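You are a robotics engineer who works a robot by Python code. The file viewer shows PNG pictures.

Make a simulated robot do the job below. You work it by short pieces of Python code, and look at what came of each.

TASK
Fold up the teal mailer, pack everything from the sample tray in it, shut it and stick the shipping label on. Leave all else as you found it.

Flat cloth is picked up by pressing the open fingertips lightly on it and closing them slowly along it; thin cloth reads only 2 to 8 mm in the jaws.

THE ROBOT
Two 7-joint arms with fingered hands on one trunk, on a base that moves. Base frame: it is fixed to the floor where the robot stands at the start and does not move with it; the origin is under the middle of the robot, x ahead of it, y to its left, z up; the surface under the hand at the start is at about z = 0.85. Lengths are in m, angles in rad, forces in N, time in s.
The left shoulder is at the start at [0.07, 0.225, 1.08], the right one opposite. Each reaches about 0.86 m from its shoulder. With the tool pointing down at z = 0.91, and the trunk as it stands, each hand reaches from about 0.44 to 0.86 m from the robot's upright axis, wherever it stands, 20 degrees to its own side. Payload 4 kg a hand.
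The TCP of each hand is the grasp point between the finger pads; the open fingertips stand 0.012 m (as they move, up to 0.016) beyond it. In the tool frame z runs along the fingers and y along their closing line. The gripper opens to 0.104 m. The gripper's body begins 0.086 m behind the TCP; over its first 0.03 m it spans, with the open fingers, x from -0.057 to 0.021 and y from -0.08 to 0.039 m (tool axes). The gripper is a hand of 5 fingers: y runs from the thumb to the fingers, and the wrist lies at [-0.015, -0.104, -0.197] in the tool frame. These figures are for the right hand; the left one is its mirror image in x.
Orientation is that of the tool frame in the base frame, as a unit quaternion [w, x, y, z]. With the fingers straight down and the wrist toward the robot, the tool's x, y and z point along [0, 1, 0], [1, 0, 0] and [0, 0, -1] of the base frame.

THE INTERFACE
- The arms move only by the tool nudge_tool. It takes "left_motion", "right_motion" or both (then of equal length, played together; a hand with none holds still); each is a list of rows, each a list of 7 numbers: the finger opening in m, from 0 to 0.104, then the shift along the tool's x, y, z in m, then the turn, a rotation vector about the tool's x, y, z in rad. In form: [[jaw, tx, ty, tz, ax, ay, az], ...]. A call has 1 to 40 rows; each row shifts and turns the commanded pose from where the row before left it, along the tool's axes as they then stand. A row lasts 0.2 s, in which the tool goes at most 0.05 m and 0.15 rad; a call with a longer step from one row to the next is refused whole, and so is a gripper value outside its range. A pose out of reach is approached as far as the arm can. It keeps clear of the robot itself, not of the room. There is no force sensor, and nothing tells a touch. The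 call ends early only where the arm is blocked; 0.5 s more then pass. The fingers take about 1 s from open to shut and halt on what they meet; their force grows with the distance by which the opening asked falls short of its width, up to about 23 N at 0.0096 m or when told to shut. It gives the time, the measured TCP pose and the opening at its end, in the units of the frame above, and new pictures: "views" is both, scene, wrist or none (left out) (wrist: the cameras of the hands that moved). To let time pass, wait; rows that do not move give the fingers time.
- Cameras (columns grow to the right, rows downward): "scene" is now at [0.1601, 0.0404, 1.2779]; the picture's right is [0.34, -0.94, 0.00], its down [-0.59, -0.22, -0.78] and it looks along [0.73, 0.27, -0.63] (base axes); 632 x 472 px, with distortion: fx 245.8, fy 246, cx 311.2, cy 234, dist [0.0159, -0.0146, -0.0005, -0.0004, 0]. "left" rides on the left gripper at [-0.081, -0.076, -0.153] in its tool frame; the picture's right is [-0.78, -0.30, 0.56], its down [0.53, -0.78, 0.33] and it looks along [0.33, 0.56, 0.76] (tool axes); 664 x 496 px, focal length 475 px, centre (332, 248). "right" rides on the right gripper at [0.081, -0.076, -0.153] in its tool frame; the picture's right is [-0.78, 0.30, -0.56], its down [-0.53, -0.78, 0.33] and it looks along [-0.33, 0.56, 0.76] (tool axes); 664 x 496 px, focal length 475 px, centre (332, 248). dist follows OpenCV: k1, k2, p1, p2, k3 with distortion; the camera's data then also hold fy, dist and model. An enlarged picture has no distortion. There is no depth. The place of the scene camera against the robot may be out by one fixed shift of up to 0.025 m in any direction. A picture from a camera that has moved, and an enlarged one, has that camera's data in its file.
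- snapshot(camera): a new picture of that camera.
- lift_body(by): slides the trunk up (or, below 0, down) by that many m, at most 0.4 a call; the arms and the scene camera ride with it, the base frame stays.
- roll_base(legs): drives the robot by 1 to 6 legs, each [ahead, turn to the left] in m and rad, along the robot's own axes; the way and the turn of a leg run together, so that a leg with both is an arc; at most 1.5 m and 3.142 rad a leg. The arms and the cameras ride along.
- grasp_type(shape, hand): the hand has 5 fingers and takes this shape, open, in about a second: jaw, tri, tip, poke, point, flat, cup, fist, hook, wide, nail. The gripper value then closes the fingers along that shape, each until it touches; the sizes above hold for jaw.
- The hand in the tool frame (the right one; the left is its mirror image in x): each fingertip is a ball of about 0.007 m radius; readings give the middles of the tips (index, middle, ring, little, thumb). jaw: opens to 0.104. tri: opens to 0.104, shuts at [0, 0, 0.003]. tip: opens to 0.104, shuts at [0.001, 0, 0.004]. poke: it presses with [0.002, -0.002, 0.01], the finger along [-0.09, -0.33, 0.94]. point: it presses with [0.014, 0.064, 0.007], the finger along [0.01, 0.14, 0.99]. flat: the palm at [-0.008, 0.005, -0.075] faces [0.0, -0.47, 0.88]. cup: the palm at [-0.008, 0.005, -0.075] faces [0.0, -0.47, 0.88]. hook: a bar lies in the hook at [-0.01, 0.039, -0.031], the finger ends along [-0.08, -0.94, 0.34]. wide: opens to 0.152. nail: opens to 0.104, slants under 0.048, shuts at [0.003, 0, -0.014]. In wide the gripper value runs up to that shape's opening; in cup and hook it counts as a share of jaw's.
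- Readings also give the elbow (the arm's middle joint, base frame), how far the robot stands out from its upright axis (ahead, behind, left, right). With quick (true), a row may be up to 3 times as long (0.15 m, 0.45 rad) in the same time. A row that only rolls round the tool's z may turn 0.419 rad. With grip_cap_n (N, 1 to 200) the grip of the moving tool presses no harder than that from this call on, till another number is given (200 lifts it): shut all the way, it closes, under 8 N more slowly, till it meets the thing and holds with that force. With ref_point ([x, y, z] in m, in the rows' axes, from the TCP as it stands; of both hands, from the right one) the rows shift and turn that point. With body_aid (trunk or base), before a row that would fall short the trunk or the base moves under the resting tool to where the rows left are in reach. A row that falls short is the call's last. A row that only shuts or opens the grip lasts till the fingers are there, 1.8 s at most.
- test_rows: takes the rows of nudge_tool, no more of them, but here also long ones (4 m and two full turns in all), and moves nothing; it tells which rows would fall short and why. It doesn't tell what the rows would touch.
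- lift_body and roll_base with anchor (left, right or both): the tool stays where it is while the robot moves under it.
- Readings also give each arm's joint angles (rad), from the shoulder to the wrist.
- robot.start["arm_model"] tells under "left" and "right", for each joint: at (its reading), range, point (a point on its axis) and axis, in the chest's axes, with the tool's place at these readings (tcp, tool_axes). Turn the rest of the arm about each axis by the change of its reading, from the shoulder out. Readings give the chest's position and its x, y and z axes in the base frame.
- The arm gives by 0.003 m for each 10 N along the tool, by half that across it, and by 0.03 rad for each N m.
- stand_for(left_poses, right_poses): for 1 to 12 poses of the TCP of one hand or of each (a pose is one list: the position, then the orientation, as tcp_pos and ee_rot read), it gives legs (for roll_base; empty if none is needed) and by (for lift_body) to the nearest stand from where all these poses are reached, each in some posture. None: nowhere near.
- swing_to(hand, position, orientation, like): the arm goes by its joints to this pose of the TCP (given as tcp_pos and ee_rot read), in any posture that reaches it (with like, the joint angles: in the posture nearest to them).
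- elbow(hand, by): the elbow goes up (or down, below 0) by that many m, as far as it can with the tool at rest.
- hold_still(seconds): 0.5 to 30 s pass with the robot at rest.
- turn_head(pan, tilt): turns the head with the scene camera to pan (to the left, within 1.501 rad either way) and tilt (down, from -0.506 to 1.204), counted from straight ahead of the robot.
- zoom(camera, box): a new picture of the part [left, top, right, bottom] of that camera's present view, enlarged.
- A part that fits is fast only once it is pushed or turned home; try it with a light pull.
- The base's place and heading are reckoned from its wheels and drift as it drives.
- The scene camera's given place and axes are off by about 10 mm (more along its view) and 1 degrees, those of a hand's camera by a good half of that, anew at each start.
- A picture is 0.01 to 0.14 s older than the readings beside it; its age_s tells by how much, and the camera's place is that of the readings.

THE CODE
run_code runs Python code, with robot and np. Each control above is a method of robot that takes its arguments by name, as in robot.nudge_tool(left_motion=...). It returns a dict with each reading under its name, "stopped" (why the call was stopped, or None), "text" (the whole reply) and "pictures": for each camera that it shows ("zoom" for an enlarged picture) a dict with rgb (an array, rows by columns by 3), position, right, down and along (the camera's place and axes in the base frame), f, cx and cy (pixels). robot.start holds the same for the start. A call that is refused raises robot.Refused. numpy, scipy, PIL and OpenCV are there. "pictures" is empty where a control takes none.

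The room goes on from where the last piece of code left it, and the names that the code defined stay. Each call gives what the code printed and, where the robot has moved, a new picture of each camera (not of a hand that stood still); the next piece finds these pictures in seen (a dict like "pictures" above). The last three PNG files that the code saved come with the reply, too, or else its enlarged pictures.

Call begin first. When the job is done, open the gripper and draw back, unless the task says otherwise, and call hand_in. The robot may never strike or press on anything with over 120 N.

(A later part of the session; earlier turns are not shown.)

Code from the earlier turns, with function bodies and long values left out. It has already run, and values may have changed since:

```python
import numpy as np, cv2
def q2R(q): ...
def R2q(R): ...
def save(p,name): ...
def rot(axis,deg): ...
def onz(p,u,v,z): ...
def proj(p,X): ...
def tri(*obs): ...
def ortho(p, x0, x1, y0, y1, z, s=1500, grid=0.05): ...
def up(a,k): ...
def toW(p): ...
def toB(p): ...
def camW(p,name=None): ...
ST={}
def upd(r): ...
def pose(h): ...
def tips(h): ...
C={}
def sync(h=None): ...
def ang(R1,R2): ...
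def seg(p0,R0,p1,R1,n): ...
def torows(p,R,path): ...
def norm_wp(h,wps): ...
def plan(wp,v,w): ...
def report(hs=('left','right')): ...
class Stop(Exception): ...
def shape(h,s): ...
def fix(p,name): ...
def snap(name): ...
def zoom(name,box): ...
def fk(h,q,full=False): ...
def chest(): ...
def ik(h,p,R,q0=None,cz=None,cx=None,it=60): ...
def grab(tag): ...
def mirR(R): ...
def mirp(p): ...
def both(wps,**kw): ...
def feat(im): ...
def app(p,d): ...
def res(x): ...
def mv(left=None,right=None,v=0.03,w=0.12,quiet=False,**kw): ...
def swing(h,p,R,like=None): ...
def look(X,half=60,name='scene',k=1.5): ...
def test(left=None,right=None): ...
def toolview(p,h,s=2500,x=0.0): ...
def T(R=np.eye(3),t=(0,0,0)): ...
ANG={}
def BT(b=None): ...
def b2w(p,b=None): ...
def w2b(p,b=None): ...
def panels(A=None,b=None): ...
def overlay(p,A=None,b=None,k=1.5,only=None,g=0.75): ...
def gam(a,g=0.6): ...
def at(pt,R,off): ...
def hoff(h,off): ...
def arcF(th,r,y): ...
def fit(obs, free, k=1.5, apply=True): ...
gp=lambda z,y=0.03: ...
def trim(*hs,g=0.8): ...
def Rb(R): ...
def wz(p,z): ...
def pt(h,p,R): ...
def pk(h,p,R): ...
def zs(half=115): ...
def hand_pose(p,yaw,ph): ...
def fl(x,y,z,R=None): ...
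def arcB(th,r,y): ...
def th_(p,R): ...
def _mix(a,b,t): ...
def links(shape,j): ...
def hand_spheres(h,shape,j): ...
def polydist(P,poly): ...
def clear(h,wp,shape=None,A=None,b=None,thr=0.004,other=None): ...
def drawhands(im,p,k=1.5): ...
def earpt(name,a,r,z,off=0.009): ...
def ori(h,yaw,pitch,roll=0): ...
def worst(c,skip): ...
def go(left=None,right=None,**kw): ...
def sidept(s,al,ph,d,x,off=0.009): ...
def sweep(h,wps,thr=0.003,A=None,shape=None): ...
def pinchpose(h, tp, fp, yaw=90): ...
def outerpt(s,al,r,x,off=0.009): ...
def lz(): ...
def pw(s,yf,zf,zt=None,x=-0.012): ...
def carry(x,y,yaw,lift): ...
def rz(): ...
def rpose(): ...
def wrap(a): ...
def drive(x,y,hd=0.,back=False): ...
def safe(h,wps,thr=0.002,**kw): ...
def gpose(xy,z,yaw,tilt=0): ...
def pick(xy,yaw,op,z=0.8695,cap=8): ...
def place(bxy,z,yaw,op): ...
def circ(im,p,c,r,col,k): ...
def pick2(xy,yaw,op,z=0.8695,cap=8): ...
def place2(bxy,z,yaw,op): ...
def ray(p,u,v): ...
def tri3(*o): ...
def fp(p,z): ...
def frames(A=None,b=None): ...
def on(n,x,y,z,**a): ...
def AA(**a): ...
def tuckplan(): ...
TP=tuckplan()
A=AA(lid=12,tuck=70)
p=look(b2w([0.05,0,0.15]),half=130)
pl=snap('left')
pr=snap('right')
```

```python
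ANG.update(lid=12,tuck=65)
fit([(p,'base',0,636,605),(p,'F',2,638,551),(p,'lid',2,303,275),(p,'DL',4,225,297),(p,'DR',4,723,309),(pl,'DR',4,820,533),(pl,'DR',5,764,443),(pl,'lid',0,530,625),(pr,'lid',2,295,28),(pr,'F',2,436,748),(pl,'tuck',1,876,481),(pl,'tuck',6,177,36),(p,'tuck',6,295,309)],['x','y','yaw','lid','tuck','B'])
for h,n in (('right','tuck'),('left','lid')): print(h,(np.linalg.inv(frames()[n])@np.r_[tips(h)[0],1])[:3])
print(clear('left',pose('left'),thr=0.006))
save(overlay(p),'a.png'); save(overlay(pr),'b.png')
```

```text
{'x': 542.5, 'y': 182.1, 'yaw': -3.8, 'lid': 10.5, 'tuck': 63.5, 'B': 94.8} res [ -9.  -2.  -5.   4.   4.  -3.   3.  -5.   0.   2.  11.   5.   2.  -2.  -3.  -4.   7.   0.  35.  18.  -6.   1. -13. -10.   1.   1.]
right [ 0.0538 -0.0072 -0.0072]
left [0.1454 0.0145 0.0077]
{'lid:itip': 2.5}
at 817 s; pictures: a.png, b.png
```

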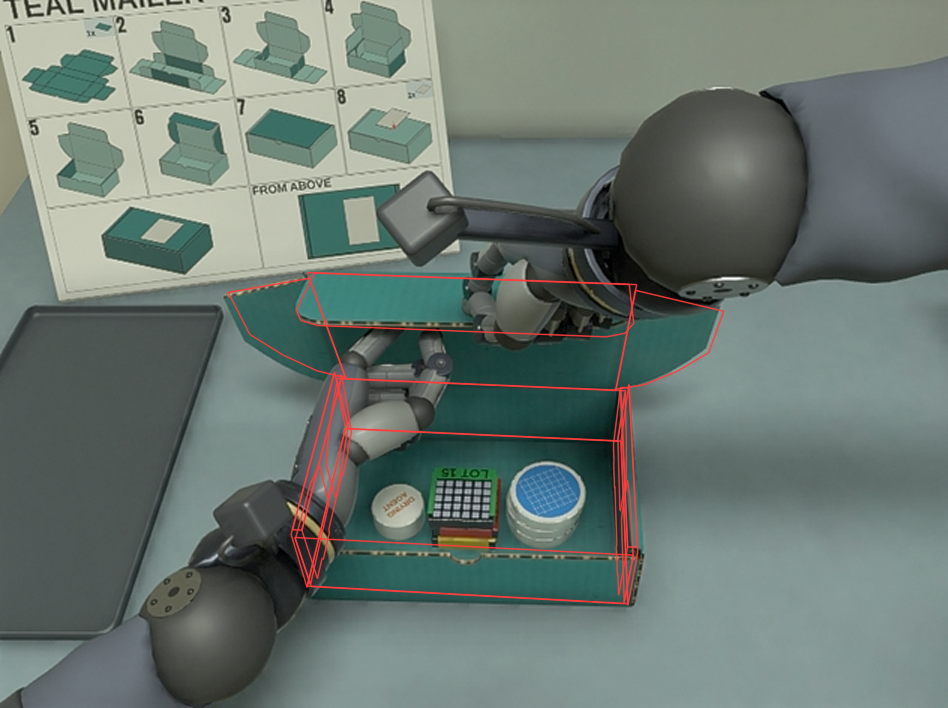

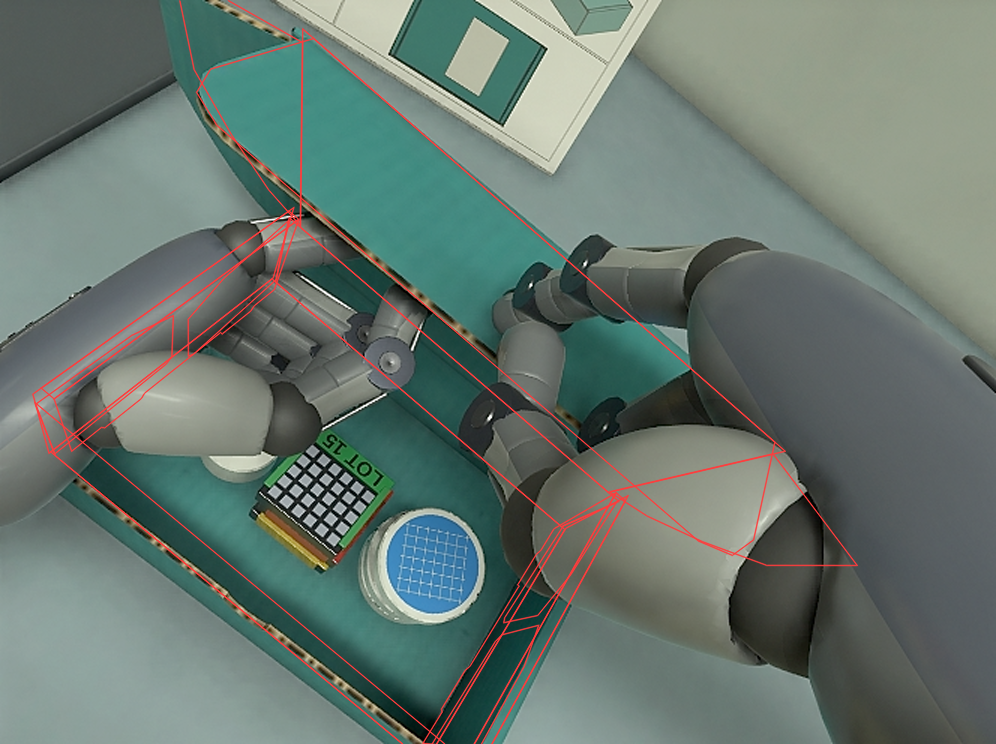

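```python
ANG.update(B=90.4)
fit([(p,'base',0,636,605),(p,'F',2,638,551),(p,'lid',2,303,275),(p,'DL',4,225,297),(p,'DR',4,723,309),(pl,'DR',4,820,533),(pl,'DR',5,764,443),(pl,'lid',0,530,625),(pr,'lid',2,295,28),(pl,'tuck',1,876,481),(pl,'tuck',6,177,36),(p,'tuck',6,295,309)],['x','y','yaw','lid','tuck'])
for h,n in (('right','tuck'),('left','lid')): print(h,(np.linalg.inv(frames()[n])@np.r_[tips(h)[0],1])[:3])
th0=ANG['lid']; TP=[]
for dth,al,us in [(0,72,.136),(-2,85,.128),(-6,95,.122),(-10,104,.116)]:
    th=th0+dth
    l=pt('left',on('lid',us,0.014,0.010,lid=th),C['left'][1]); r=pt('right',on('tuck',0.051,-0.007,-0.007,lid=th,tuck=al),C['right'][1]); TP.append((th,al,l,r)); A=AA(lid=th,tuck=al)
    print(th,al,l[0]-C['left'][0],r[0]-C['right'][0],clear('left',l,A=A,other=r+(0.104,'point'),thr=0.012),clear('right',r,A=A,other=l+(0.104,'point'),thr=0.008))
```

```text
{'x': 536.1, 'y': 180.0, 'yaw': -2.2, 'lid': 15.0, 'tuck': 63.0} res [-2.  2.  2.  7.  5.  1.  2.  0.  1. -2.  8. -0.  2. -4. -3. -8.  3.  7. -4. -1. -3. -4.  4.  4.]
right [ 0.0532 -0.0043 -0.0067]
left [0.1449 0.0161 0.0065]
15.003970043429232 72 [-0.0025 -0.0014 -0.0038] [-0.0041 -0.0024 -0.0051] {'lid:i2': 9, 'lid:itip': 1.5, 'tuck:i1': 9, 'tuck:palm': 9} {'tuck:itip': -1.5}
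13.003970043429232 85 [ 0.0039 -0.0016 -0.01  ] [ 0.0003 -0.0025 -0.0135] {'lid:i2': 9, 'lid:itip': 1.5, 'tuck:i1': 5.6, 'tuck:palm': 5.0} {'tuck:itip': -1.5}
9.003970043429232 95 [ 0.0135 -0.002  -0.0135] [ 0.0113 -0.003  -0.0168] {'lid:i2': 9, 'lid:itip': 1.5, 'tuck:i1': 4.2, 'tuck:palm': 4.9} {'tuck:itip': -1.5}
5.0039700434292325 104 [ 0.0224 -0.0023 -0.0177] [ 0.0228 -0.0034 -0.0198] {'lid:i2': 9, 'lid:itip': 1.5, 'tuck:i1': 4.7, 'tuck:palm': 6.9} {'tuck:itip': -1.5}
at 817 s; pictures: none, as the robot has not moved
```

```python
go(left=[(x[2][0]-[0.001,0,0.004],x[2][1]) for x in TP],right=[x[3] for x in TP],v=0.005,w=0.05)
print(ST['right_fingertips'][0],ST['left_fingertips'][0])
A=AA(lid=5,tuck=104)
p=look(b2w([0.05,0,0.15]),half=130); pl=snap('left'); pr=snap('right'); save(overlay(p,A),'a.png'); save(overlay(pl,A),'b.png'); save(overlay(pr,A),'c.png')
```

```text
left tcp [0.5411 0.1727 1.0059] err mm [ 0.1 -0.7 -0.5] rot err 0.1 open 0.0962 q [ 0.34  0.42 -0.8   1.74 -0.72 -0.27  2.5 ]
right tcp [0.4883 0.1482 1.0712] err mm [-4.1  1.5  3.6] rot err 0.6 open 0.0963 q [ 1.87  0.6  -1.95  2.    1.06 -0.95  1.51]
[0.0135, 0.0611, 0.0009] [-0.0135, 0.0623, 0.0005]
at 819 s; pictures: scene, right, left, a.png, b.png, c.png
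```

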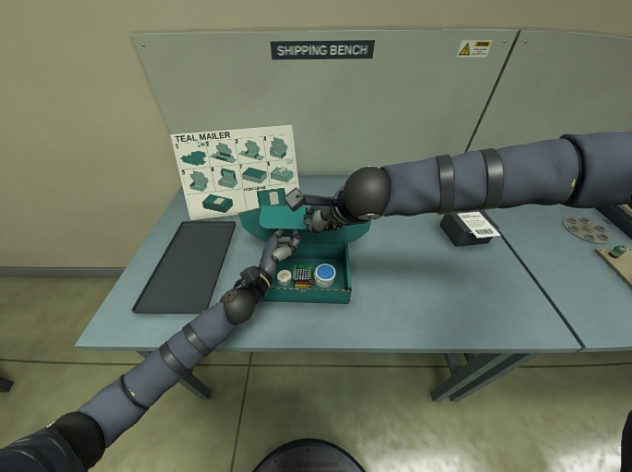

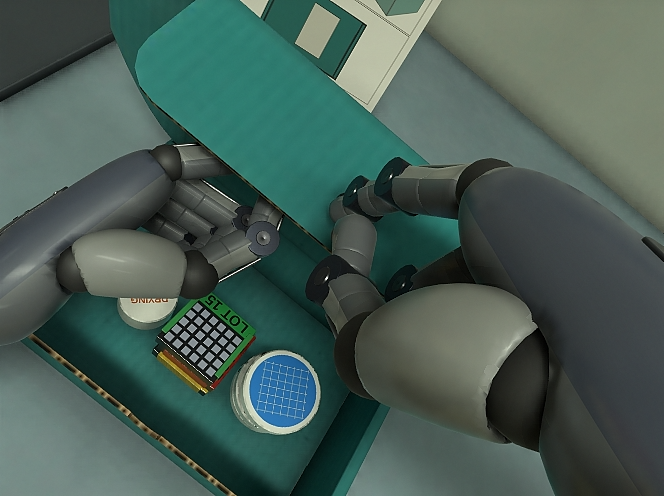

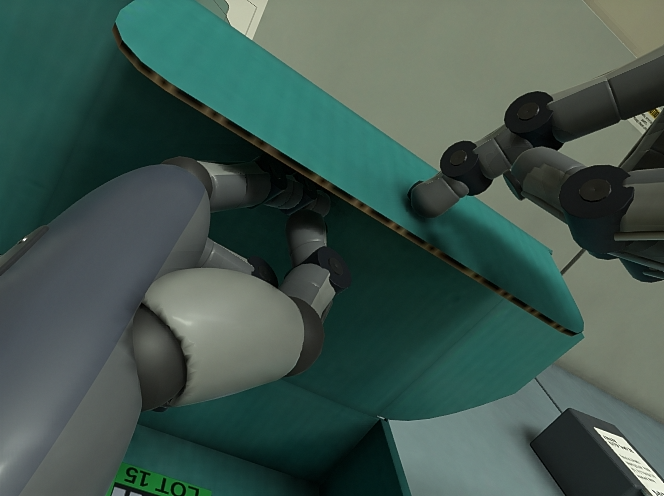

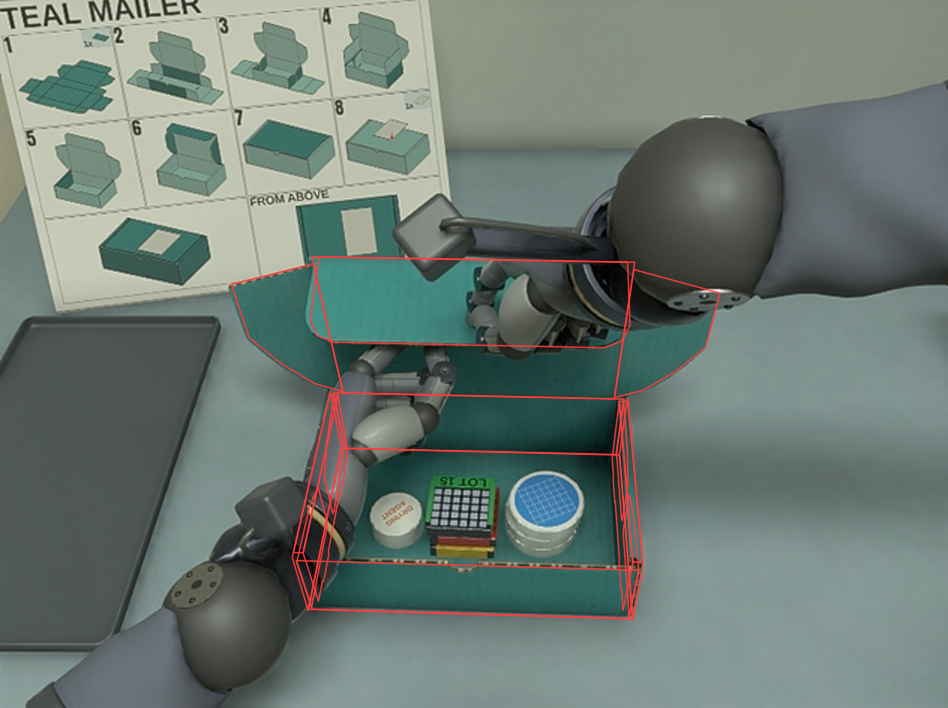

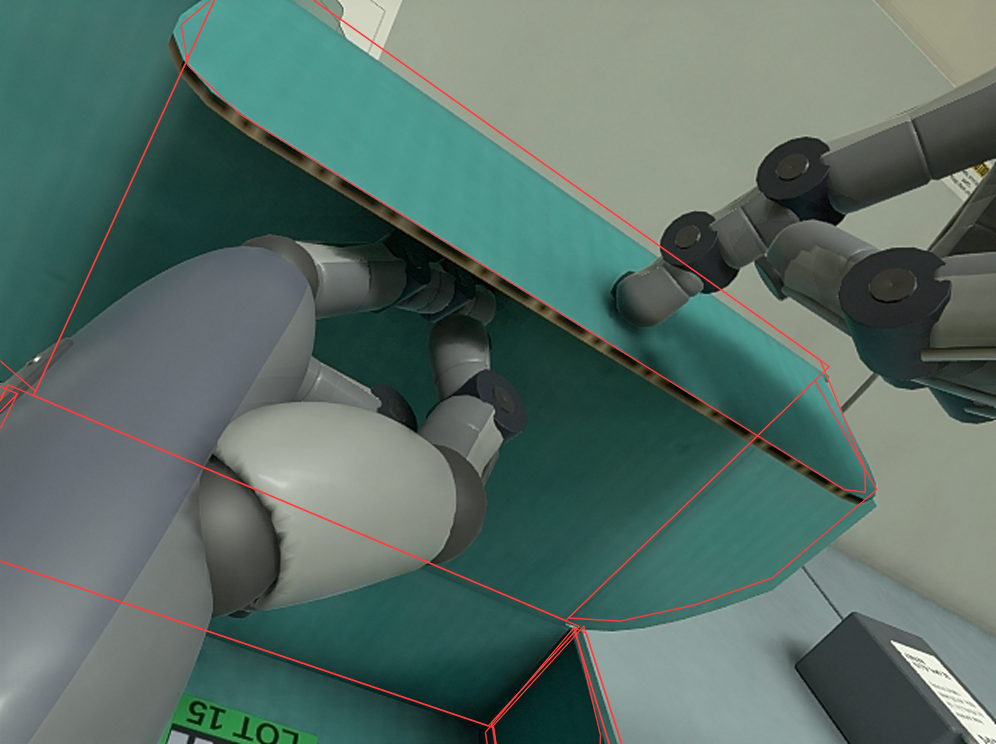

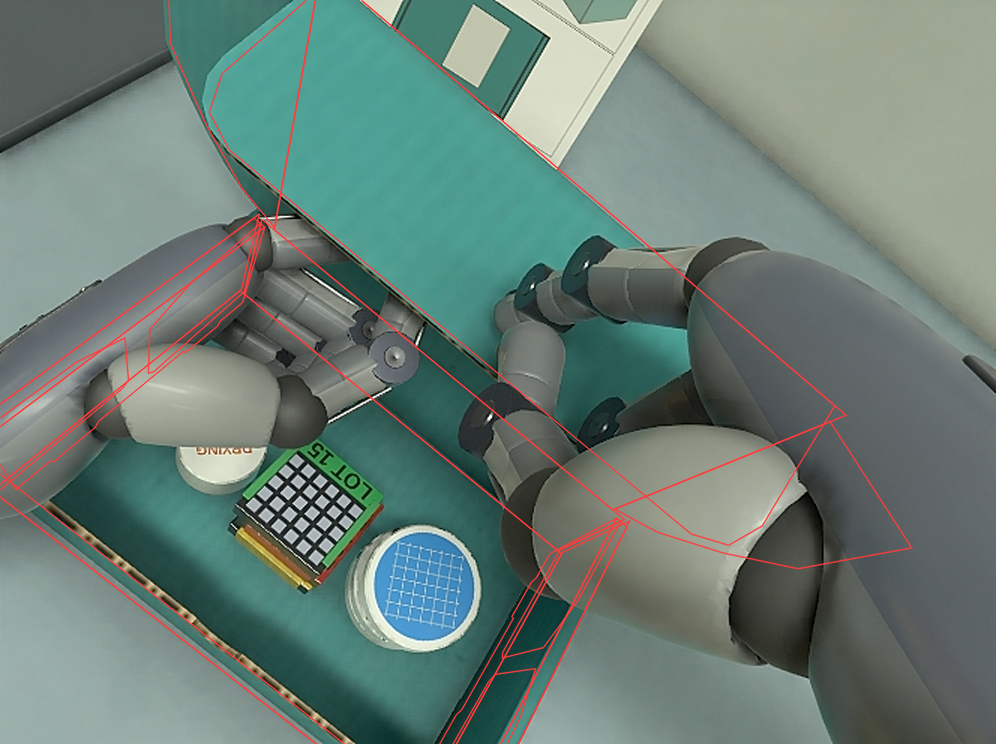

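```python
pr0=C['right'][0].copy(); pl0=C['left'][0].copy()
go(right=[(pr0+[0,0,0.03],None),(pr0+[0.005,0,0.075],None)],v=0.008,quiet=True)
go(left=[(pl0+[-0.03,0.02,0.005],None),(pl0+[-0.08,0.15,0.04],None)],right=[(pr0+[0,-0.05,0.11],None),(pr0+[-0.04,-0.27,0.06],None)],quiet=True)
ANG.update(lid=0,tuck=62)
p=look(b2w([0.05,0,0.13]),half=125); pr=snap('right'); pl=snap('left'); save(overlay(p),'a.png'); save(overlay(pr),'b.png'); save(overlay(pl),'c.png')
```

```text
at 825 s; pictures: scene, right, left, a.png, b.png, c.png
```

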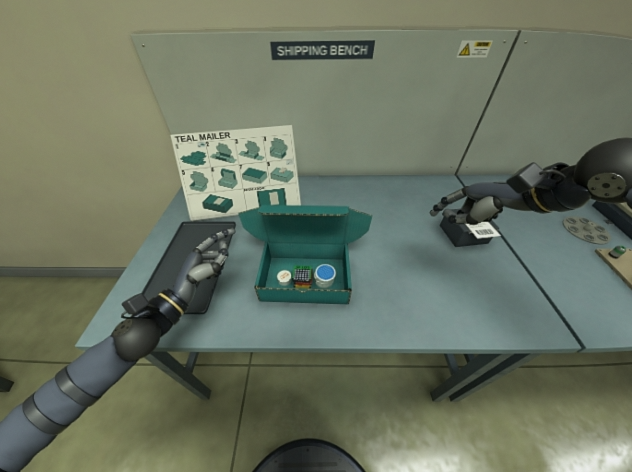

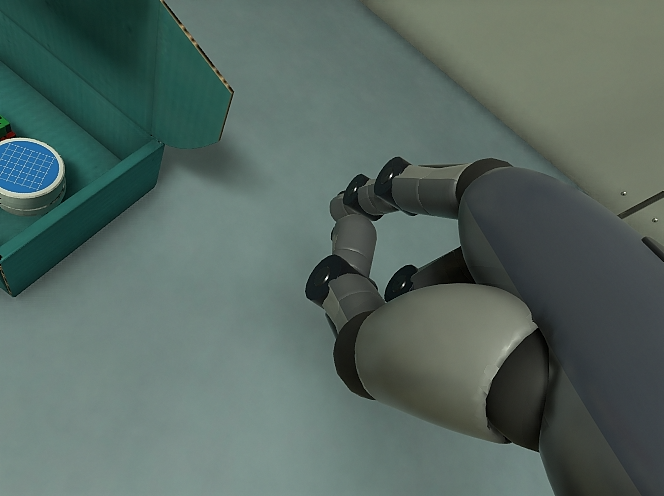

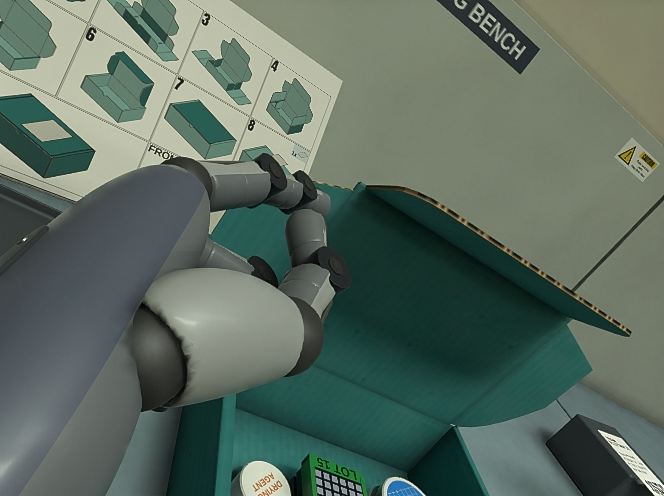

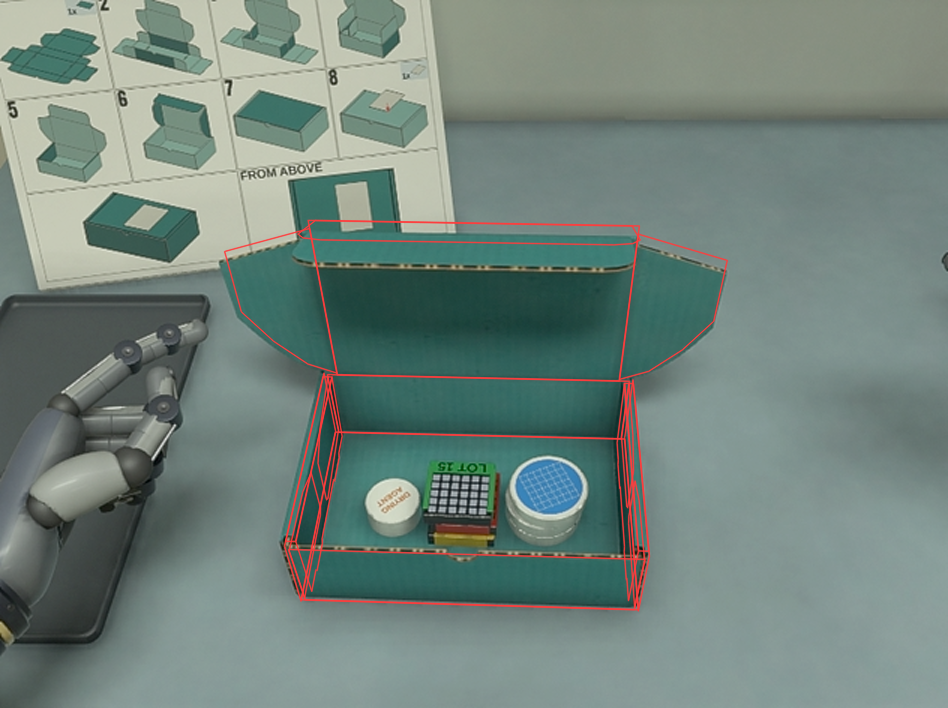

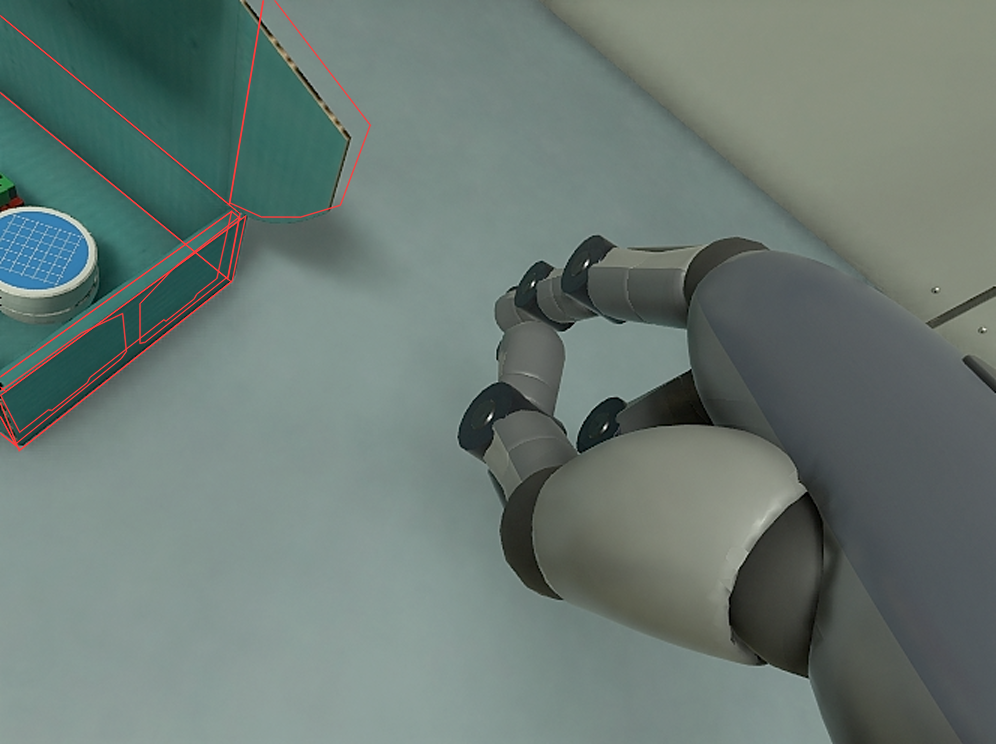

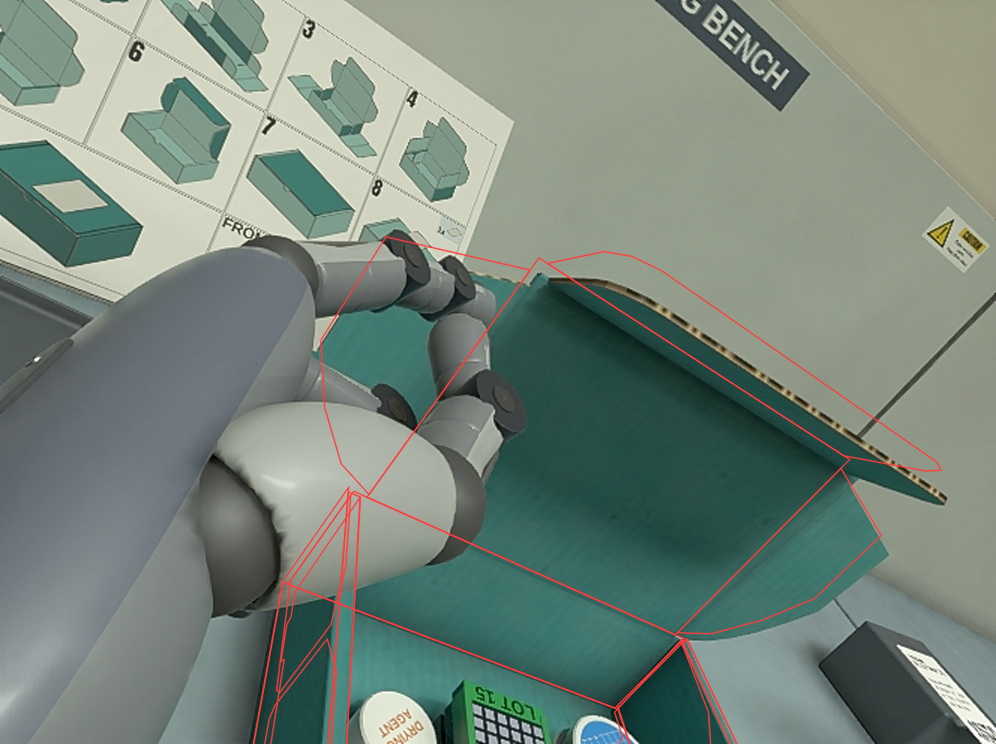

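```python
fit([(p,'base',3,301,600),(p,'base',0,638,606),(p,'F',1,287,546),(p,'F',2,643,553),(p,'DL',4,220,263),(p,'DR',4,727,272),(p,'lid',2,305,229),(p,'tuck',6,292,257),(p,'tuck',1,633,262),(pr,'DR',4,350,138),(pr,'base',0,20,447),(pl,'DR',4,888,553),(pl,'lid',2,540,273),(pl,'lid',1,857,479),(pl,'lid',0,680,638),(pl,'tuck',2,945,500)],['x','y','yaw','lid','tuck'])
def flappose(h,th,ph,t=0.05,u=0.088,jaw=None,yaw=None,roll=65):
    n='DR' if h=='right' else 'DL'; s=-1 if h=='right' else 1
    P=on(n,t,-s*u,-0.009,lid=th,**{n:ph})
    R=ori(h,yaw,0,roll); 
    off=hoff(h,[0,-(0.0078+jaw/2),0.003])
    return (at(P,R,off),R,jaw)
th0=ANG['lid']
def flapplan(h):
    n='DR' if h=='right' else 'DL'; out=[]
    for dth,ph,jaw,yaw in [(0,-8,.104,0),(0,0,.104,0),(7,8,.104,0),(13,20,.104,0),(16,35,.104,0),(15,50,.104,0),(10,70,.104,8),(4,90,.1,15),(0,105,.08,20),(-2,120,.06,15),(-2,137,.036,5)]:
        w=flappose(h,th0+dth,ph,jaw=jaw,yaw=yaw); out.append((th0+dth,ph,w))
    return out
for th,ph,w in flapplan('right'):
    q,e=ik('right',w[0],w[1],q0=[1.4,1.1,-1.4,2.0,1.3,-1.0,0.3])
    print(round(th),ph,clear('right',w,shape='tri',A=AA(lid=th,DR=ph),thr=0.008),np.round(q,2),round(e,4))
```

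```text
{'x': 537.3, 'y': 180.9, 'yaw': -2.4, 'lid': 5.3, 'tuck': 63.9} res [-2. -3. -2.  2. -0.  1. -1.  5. -0. -2.  1. -1. -2.  4.  1.  0.  6.  2.  3. -2. -1. -0.  3. -5.  2. -6.  4. -6. -6. -5.  6.  2.]
5 -8 {'DR:t2': 3.8, 'DR:ttip': 0.3} [ 0.99  0.7  -1.06  1.05  2.26 -0.58  0.04] 0.0
5 0 {'DR:t2': 6.1, 'DR:ttip': 0.3} [ 0.98  0.72 -1.07  1.09  2.27 -0.56  0.05] 0.0
12 8 {'DR:ttip': 0.4} [ 0.95  0.78 -1.08  1.19  2.26 -0.51  0.08] 0.0
18 20 {'DR:ttip': 0.5} [ 0.91  0.82 -1.08  1.28  2.25 -0.47  0.1 ] 0.0
21 35 {'DR:ttip': 0.6} [ 0.87  0.85 -1.09  1.35  2.24 -0.42  0.11] 0.0
20 50 {'DR:ttip': 0.6} [ 0.85  0.87 -1.09  1.4   2.21 -0.39  0.14] 0.0
15 70 {'DR:ttip': 0.5} [ 0.89  0.8  -1.09  1.3   2.3  -0.55  0.01] 0.0
9 90 {'DR:ttip': 0.4} [ 0.95  0.72 -1.1   1.2   2.33 -0.69 -0.06] 0.0
5 105 {'DR:ttip': 0.2} [ 0.98  0.67 -1.12  1.15  2.34 -0.78 -0.1 ] 0.0001
3 120 {'DR:ttip': 0.1} [ 0.95  0.72 -1.12  1.28  2.27 -0.63  0.02] 0.0
3 137 {'lid:i1': 7.0, 'lid:i2': 3.9, 'lid:itip': 1.9, 'lid:mtip': 1.5, 'lid:r2': 5.6, 'DR:i1': 7.6, 'DR:i2': 7.6, 'DR:r2': 5.6, 'DR:ttip': 0.0} [ 0.92  0.79 -1.17  1.48  2.01 -0.35  0.36] 0.0002
at 825 s; pictures: none, as the robot has not moved
```

```python
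def holdpose(h,z,x=-0.001,y=0.012,j=0.088):
    return (b2w([x,y*(1 if h=='left' else -1),z-0.852]),ori(h,0,0),j)
H=holdpose('left',0.860)
for th,ph,w in flapplan('right'):
    print(round(th),ph,clear('left',H,shape='jaw',A=AA(lid=th,DR=ph),other=w+('tri',),thr=0.015))
Lw=[(b2w([-0.12,0.2,0.17]),ori('left',0,20,30),0.088),holdpose('left',0.985,x=-0.1),holdpose('left',0.96),holdpose('left',0.885)]
print(sweep('left',Lw,shape='jaw',thr=0.008)); print(test(left=Lw+[H]))
w0=flapplan('right')[0][2]
Rw=[(w0[0]+[0.0,-0.08,0.03],w0[1],0.104),w0]
print(sweep('right',Rw,shape='tri',thr=0.008)); print(test(right=Rw+[x[2] for x in flapplan('right')]))
```

```text
5 -8 {'base:i2': 9, 'base:itip': -4.0, 'base:m2': 9, 'base:mtip': -4.5, 'base:rtip': -0.5, 'base:ttip': -3.5, 'B:m1': 9, 'B:m2': 9, 'B:mtip': 9, 'B:r1': 9, 'B:r2': 9, 'B:rtip': 9, 'B:l2': 9, 'table:i2': 9, 'table:itip': -1.5, 'table:mtip': -2.0, 'table:rtip': 2.0, 'table:ttip': -1.0}
5 0 {'base:i2': 9, 'base:itip': -4.0, 'base:m2': 9, 'base:mtip': -4.5, 'base:rtip': -0.5, 'base:ttip': -3.5, 'B:m1': 9, 'B:m2': 9, 'B:mtip': 9, 'B:r1': 9, 'B:r2': 9, 'B:rtip': 9, 'B:l2': 9, 'table:i2': 9, 'table:itip': -1.5, 'table:mtip': -2.0, 'table:rtip': 2.0, 'table:ttip': -1.0}
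12 8 {'base:i2': 9, 'base:itip': -4.0, 'base:m2': 9, 'base:mtip': -4.5, 'base:rtip': -0.5, 'base:ttip': -3.5, 'B:m1': 9, 'B:m2': 9, 'B:mtip': 9, 'B:r1': 9, 'B:r2': 9, 'B:rtip': 9, 'B:l2': 9, 'table:i2': 9, 'table:itip': -1.5, 'table:mtip': -2.0, 'table:rtip': 2.0, 'table:ttip': -1.0}
18 20 {'base:i2': 9, 'base:itip': -4.0, 'base:m2': 9, 'base:mtip': -4.5, 'base:rtip': -0.5, 'base:ttip': -3.5, 'B:m1': 9, 'B:m2': 9, 'B:mtip': 9, 'B:r1': 9, 'B:r2': 9, 'B:rtip': 9, 'B:l2': 9, 'table:i2': 9, 'table:itip': -1.5, 'table:mtip': -2.0, 'table:rtip': 2.0, 'table:ttip': -1.0}
21 35 {'base:i2': 9, 'base:itip': -4.0, 'base:m2': 9, 'base:mtip': -4.5, 'base:rtip': -0.5, 'base:ttip': -3.5, 'B:m1': 9, 'B:m2': 9, 'B:mtip': 9, 'B:r1': 9, 'B:r2': 9, 'B:rtip': 9, 'B:l2': 9, 'table:i2': 9, 'table:itip': -1.5, 'table:mtip': -2.0, 'table:rtip': 2.0, 'table:ttip': -1.0}
20 50 {'base:i2': 9, 'base:itip': -4.0, 'base:m2': 9, 'base:mtip': -4.5, 'base:rtip': -0.5, 'base:ttip': -3.5, 'B:m1': 9, 'B:m2': 9, 'B:mtip': 9, 'B:r1': 9, 'B:r2': 9, 'B:rtip': 9, 'B:l2': 9, 'table:i2': 9, 'table:itip': -1.5, 'table:mtip': -2.0, 'table:rtip': 2.0, 'table:ttip': -1.0}
15 70 {'base:i2': 9, 'base:itip': -4.0, 'base:m2': 9, 'base:mtip': -4.5, 'base:rtip': -0.5, 'base:ttip': -3.5, 'B:m1': 9, 'B:m2': 9, 'B:mtip': 9, 'B:r1': 9, 'B:r2': 9, 'B:rtip': 9, 'B:l2': 9, 'table:i2': 9, 'table:itip': -1.5, 'table:mtip': -2.0, 'table:rtip': 2.0, 'table:ttip': -1.0}
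9 90 {'base:i2': 9, 'base:itip': -4.0, 'base:m2': 9, 'base:mtip': -4.5, 'base:rtip': -0.5, 'base:ttip': -3.5, 'B:m1': 9, 'B:m2': 9, 'B:mtip': 9, 'B:r1': 9, 'B:r2': 9, 'B:rtip': 9, 'B:l2': 9, 'table:i2': 9, 'table:itip': -1.5, 'table:mtip': -2.0, 'table:rtip': 2.0, 'table:ttip': -1.0}
5 105 {'base:i2': 9, 'base:itip': -4.0, 'base:m2': 9, 'base:mtip': -4.5, 'base:rtip': -0.5, 'base:ttip': -3.5, 'B:m1': 9, 'B:m2': 9, 'B:mtip': 9, 'B:r1': 9, 'B:r2': 9, 'B:rtip': 9, 'B:l2': 9, 'table:i2': 9, 'table:itip': -1.5, 'table:mtip': -2.0, 'table:rtip': 2.0, 'table:ttip': -1.0}
3 120 {'base:i2': 9, 'base:itip': -4.0, 'base:m2': 9, 'base:mtip': -4.5, 'base:rtip': -0.5, 'base:ttip': -3.5, 'B:m1': 9, 'B:m2': 9, 'B:mtip': 9, 'B:r1': 9, 'B:r2': 9, 'B:rtip': 9, 'B:l2': 9, 'table:i2': 9, 'table:itip': -1.5, 'table:mtip': -2.0, 'table:rtip': 2.0, 'table:ttip': -1.0}
3 137 {'base:i2': 9, 'base:itip': -4.0, 'base:m2': 9, 'base:mtip': -4.5, 'base:rtip': -0.5, 'base:ttip': -3.5, 'B:m1': 9, 'B:m2': 9, 'B:mtip': 9, 'B:r1': 9, 'B:r2': 9, 'B:rtip': 9, 'B:l2': 9, 'table:i2': 9, 'table:itip': -1.5, 'table:mtip': -2.0, 'table:rtip': 2.0, 'table:ttip': -1.0}
{'lid:m1': (3.4, '46/54'), 'lid:m2': (3.4, '46/54'), 'lid:mtip': (7.7, '46/54'), 'lid:r1': (6.9, '46/54'), 'lid:r2': (6.9, '46/54'), 'lid:l2': (7.8, '46/54')}
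['every row is in reach']
{'DR:ttip': (7.2, '34/34')}
['every row is in reach']
at 825 s; pictures: scene
```

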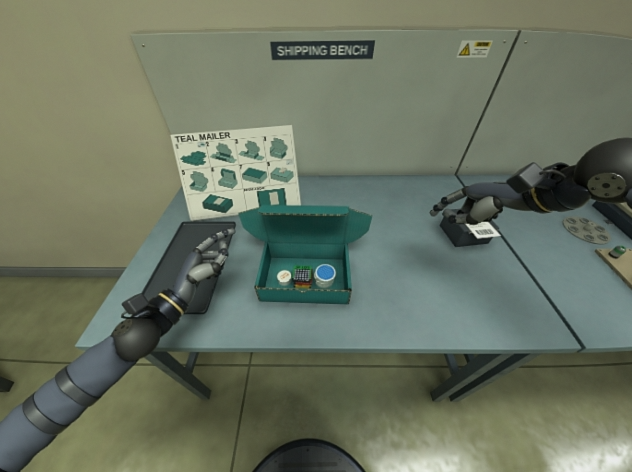

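```python
shape('left','jaw'); shape('right','tri')
Lw=[(b2w([-0.12,0.2,0.17]),ori('left',0,20,30),0.088),holdpose('left',0.985,x=-0.1),holdpose('left',0.955,x=-0.012),holdpose('left',0.91,x=-0.003),holdpose('left',0.885)]
safe('left',Lw,quiet=True); trim('left')
safe('right',Rw,quiet=True); trim('right')
go(left=[holdpose('left',0.8595)],v=0.005)
p=look(b2w([0.05,0,0.1]),half=125); save(overlay(p),'a.png'); save(overlay(snap('right')),'b.png')
```

```text
left tcp [0.5375 0.194  0.8842] err mm [ 0.7  1.  -0.8] rot err 0.3 open 0.0881 q [ 1.05  0.32 -1.46  1.55  0.47 -1.28  1.28]
right tcp [0.6782 0.01   1.0145] err mm [ 1.5 -1.1 -0.9] rot err 0.2 open 0.1040 q [ 1.04  0.71 -1.18  1.04  2.41 -0.55 -0.04]
left tcp [0.5363 0.1899 0.865 ] err mm [-0.5 -3.1  5.5] rot err 0.5 open 0.0874 q [ 1.03  0.3  -1.49  1.51  0.43 -1.23  1.3 ]
at 837 s; pictures: scene, right, left, a.png, b.png
```

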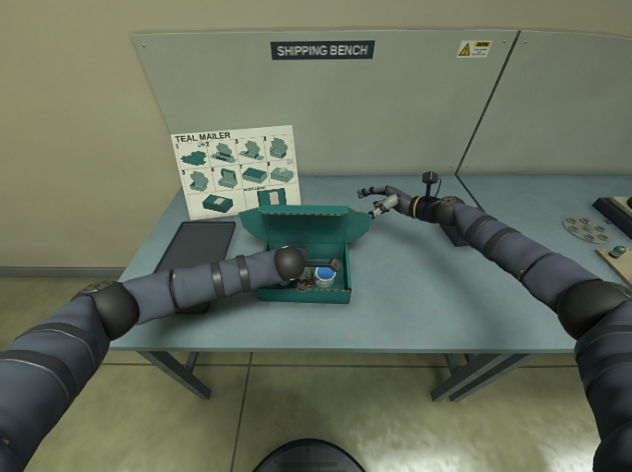

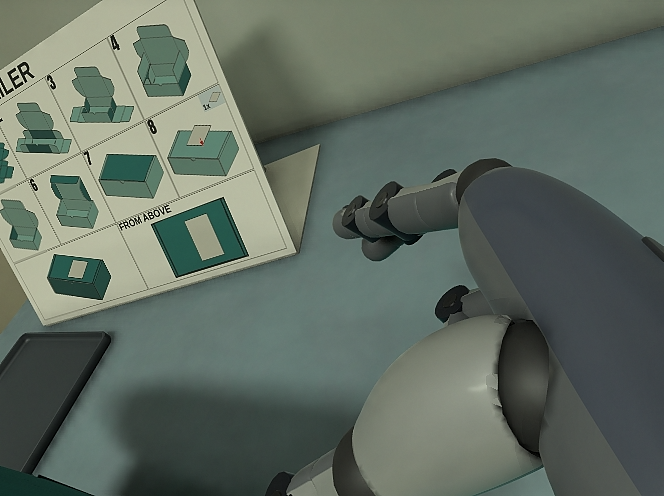

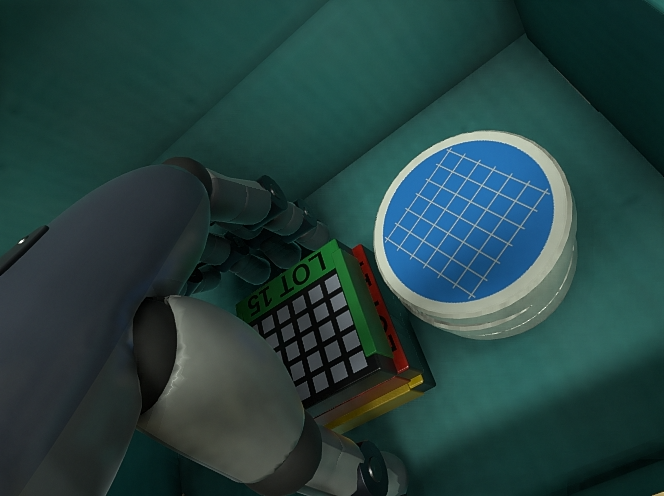

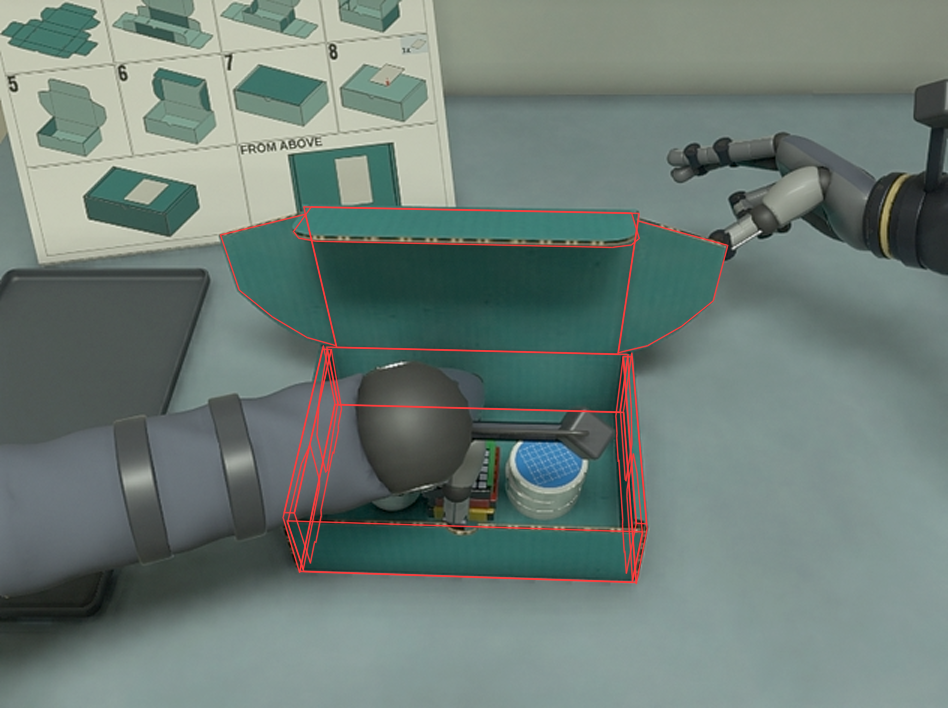

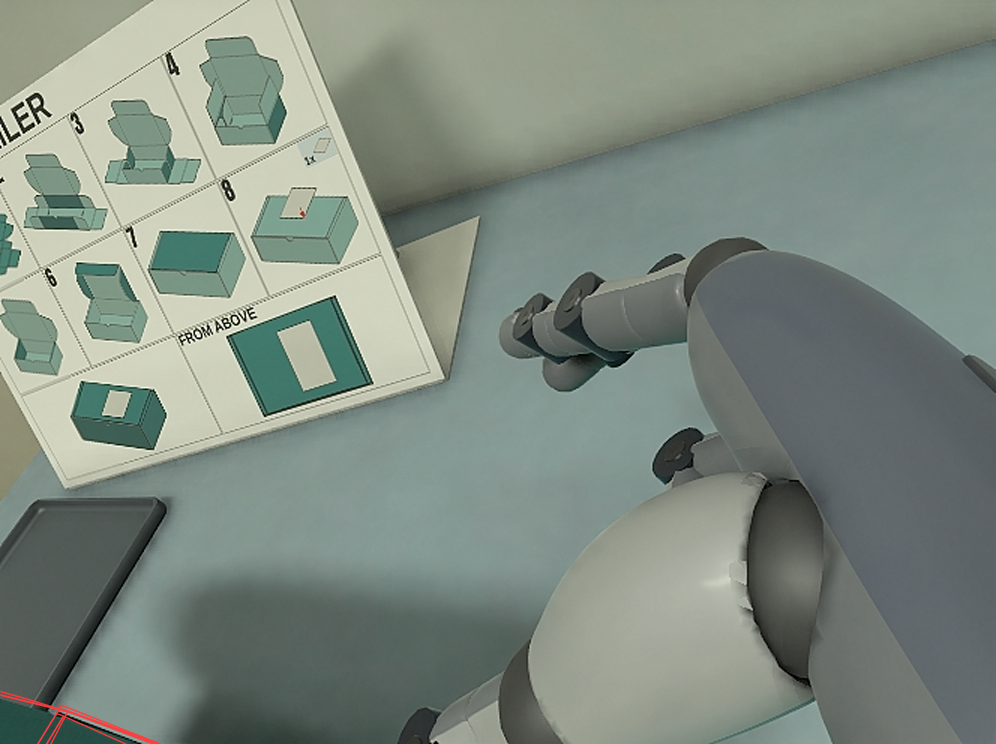

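```python
FP=flapplan('right')
go(right=[x[2] for x in FP[1:6]],v=0.008,w=0.05); report(['left']); print(ST['right_fingertips'])
A=AA(lid=FP[5][0],DR=50)
p=look(b2w([0.05,-0.06,0.13]),half=90); pr=snap('right'); pl=snap('left'); save(overlay(p,A),'a.png'); save(overlay(pr,A),'b.png')
```

```text
right tcp [0.6079 0.0211 0.9977] err mm [-0.7 -2.   0.7] rot err 0.3 open 0.1000 q [ 0.92  0.88 -1.2   1.39  2.35 -0.35  0.06]
left tcp [0.5348 0.1889 0.865 ] err mm [-1.9 -4.1  5.5] rot err 0.6 open 0.0884 q [ 1.03  0.3  -1.49  1.51  0.43 -1.23  1.31]
[[0.0086, 0.059, 0.0033], [-0.0089, 0.0583, 0.0041], [-0.0247, -0.0065, -0.0545], [-0.0352, -0.0087, -0.062], [-0.0015, -0.0598, 0.0009]]
at 840 s; pictures: scene, right, a.png, b.png
```

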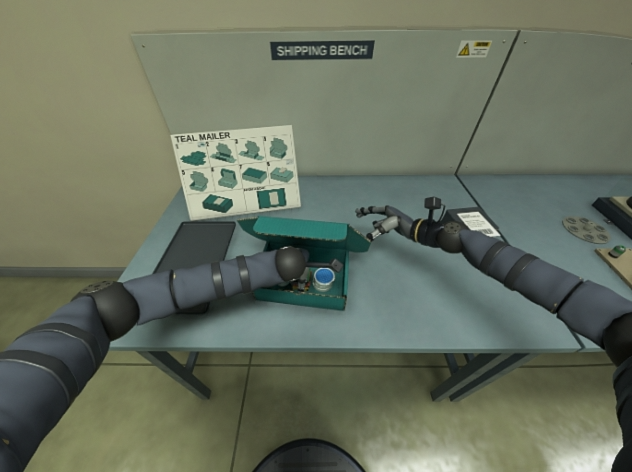

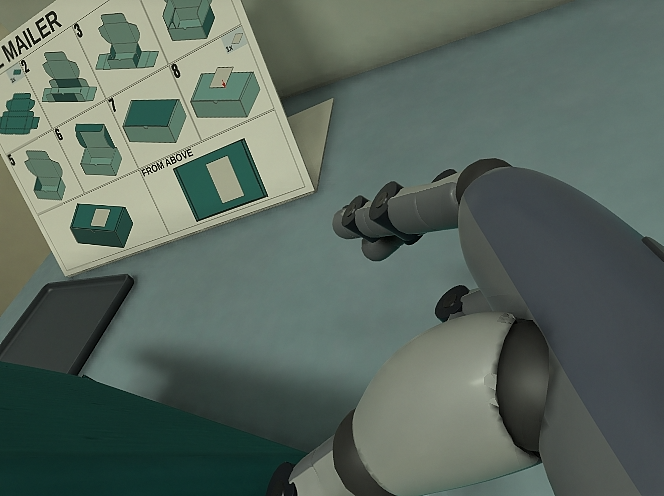

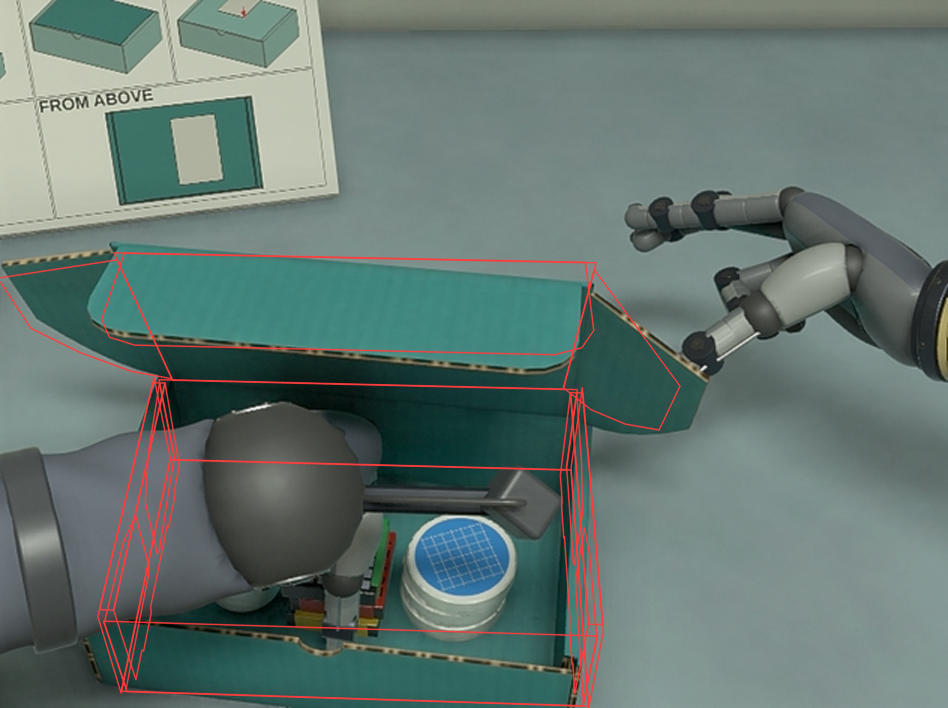

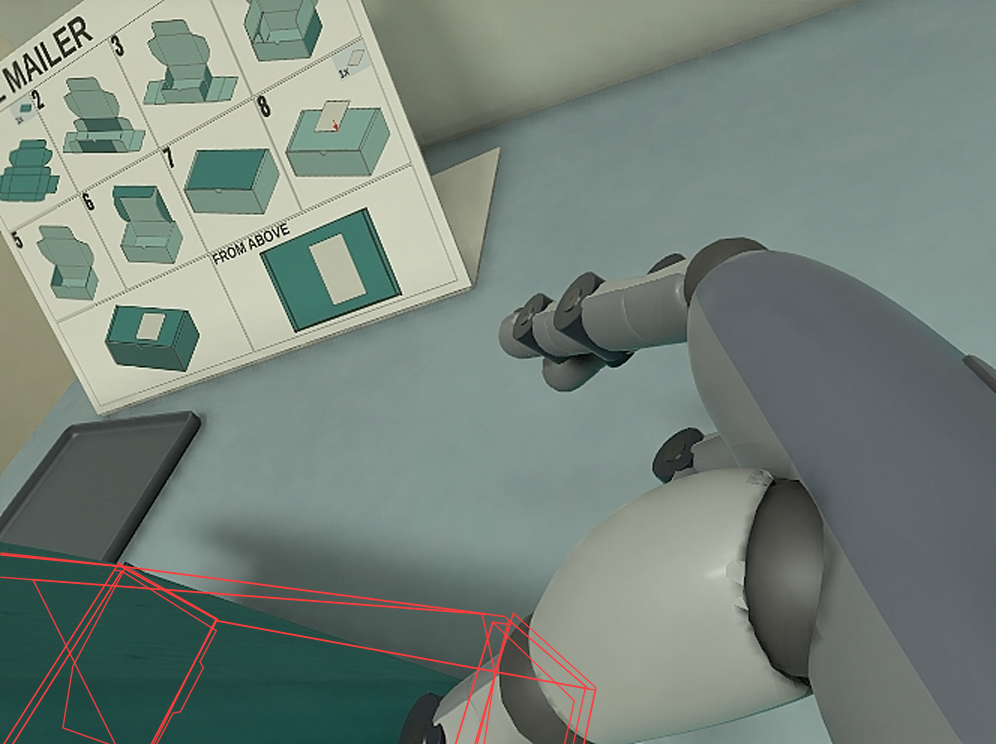

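```python
p2=look(b2w([0.03,0,0.1]),half=125)
ANG.update(lid=20,DR=25)
fit([(p,'F',2,572,671),(p,'base',3,98,680),(p,'lid',2,113,244),(p,'lid',1,589,283),(p,'DL',4,4,265),(p,'DR',4,709,379),(p,'DR',3,691,428),(p,'tuck',6,88,310),(p,'tuck',1,572,354)],['x','y','yaw','lid','tuck','DR'])
print(ST['left_fingertips']); print([w2b(t) for t in tips('left')])
print('thumb on flap',(np.linalg.inv(frames()['DR'])@np.r_[tips('right')[4],1])[:3])
save(overlay(p2),'a.png'); save(overlay(pl),'b.png')
```

```text
{'x': 529.6, 'y': 186.5, 'yaw': -8.1, 'lid': 19.5, 'tuck': 64.9, 'DR': 25.7} res [-2. -1.  1.  2. -2. -1.  3.  3. -2. -4. -1.  0. -2. -2. -0. -1.  5.  1.]
[[-0.006, 0.0512, 0.0043], [0.0112, 0.0535, 0.004], [0.0266, 0.052, -0.0003], [0.0429, 0.0521, -0.0157], [-0.0001, -0.0529, 0.0032]]
[array([0.0564, 0.0023, 0.0092]), array([0.057 , 0.0196, 0.0095]), array([0.0539, 0.0348, 0.0138]), array([0.0522, 0.051 , 0.0292]), array([-0.0478, -0.0023,  0.0093])]
thumb on flap [ 0.046   0.0799 -0.0091]
at 840 s; pictures: a.png, b.png
```

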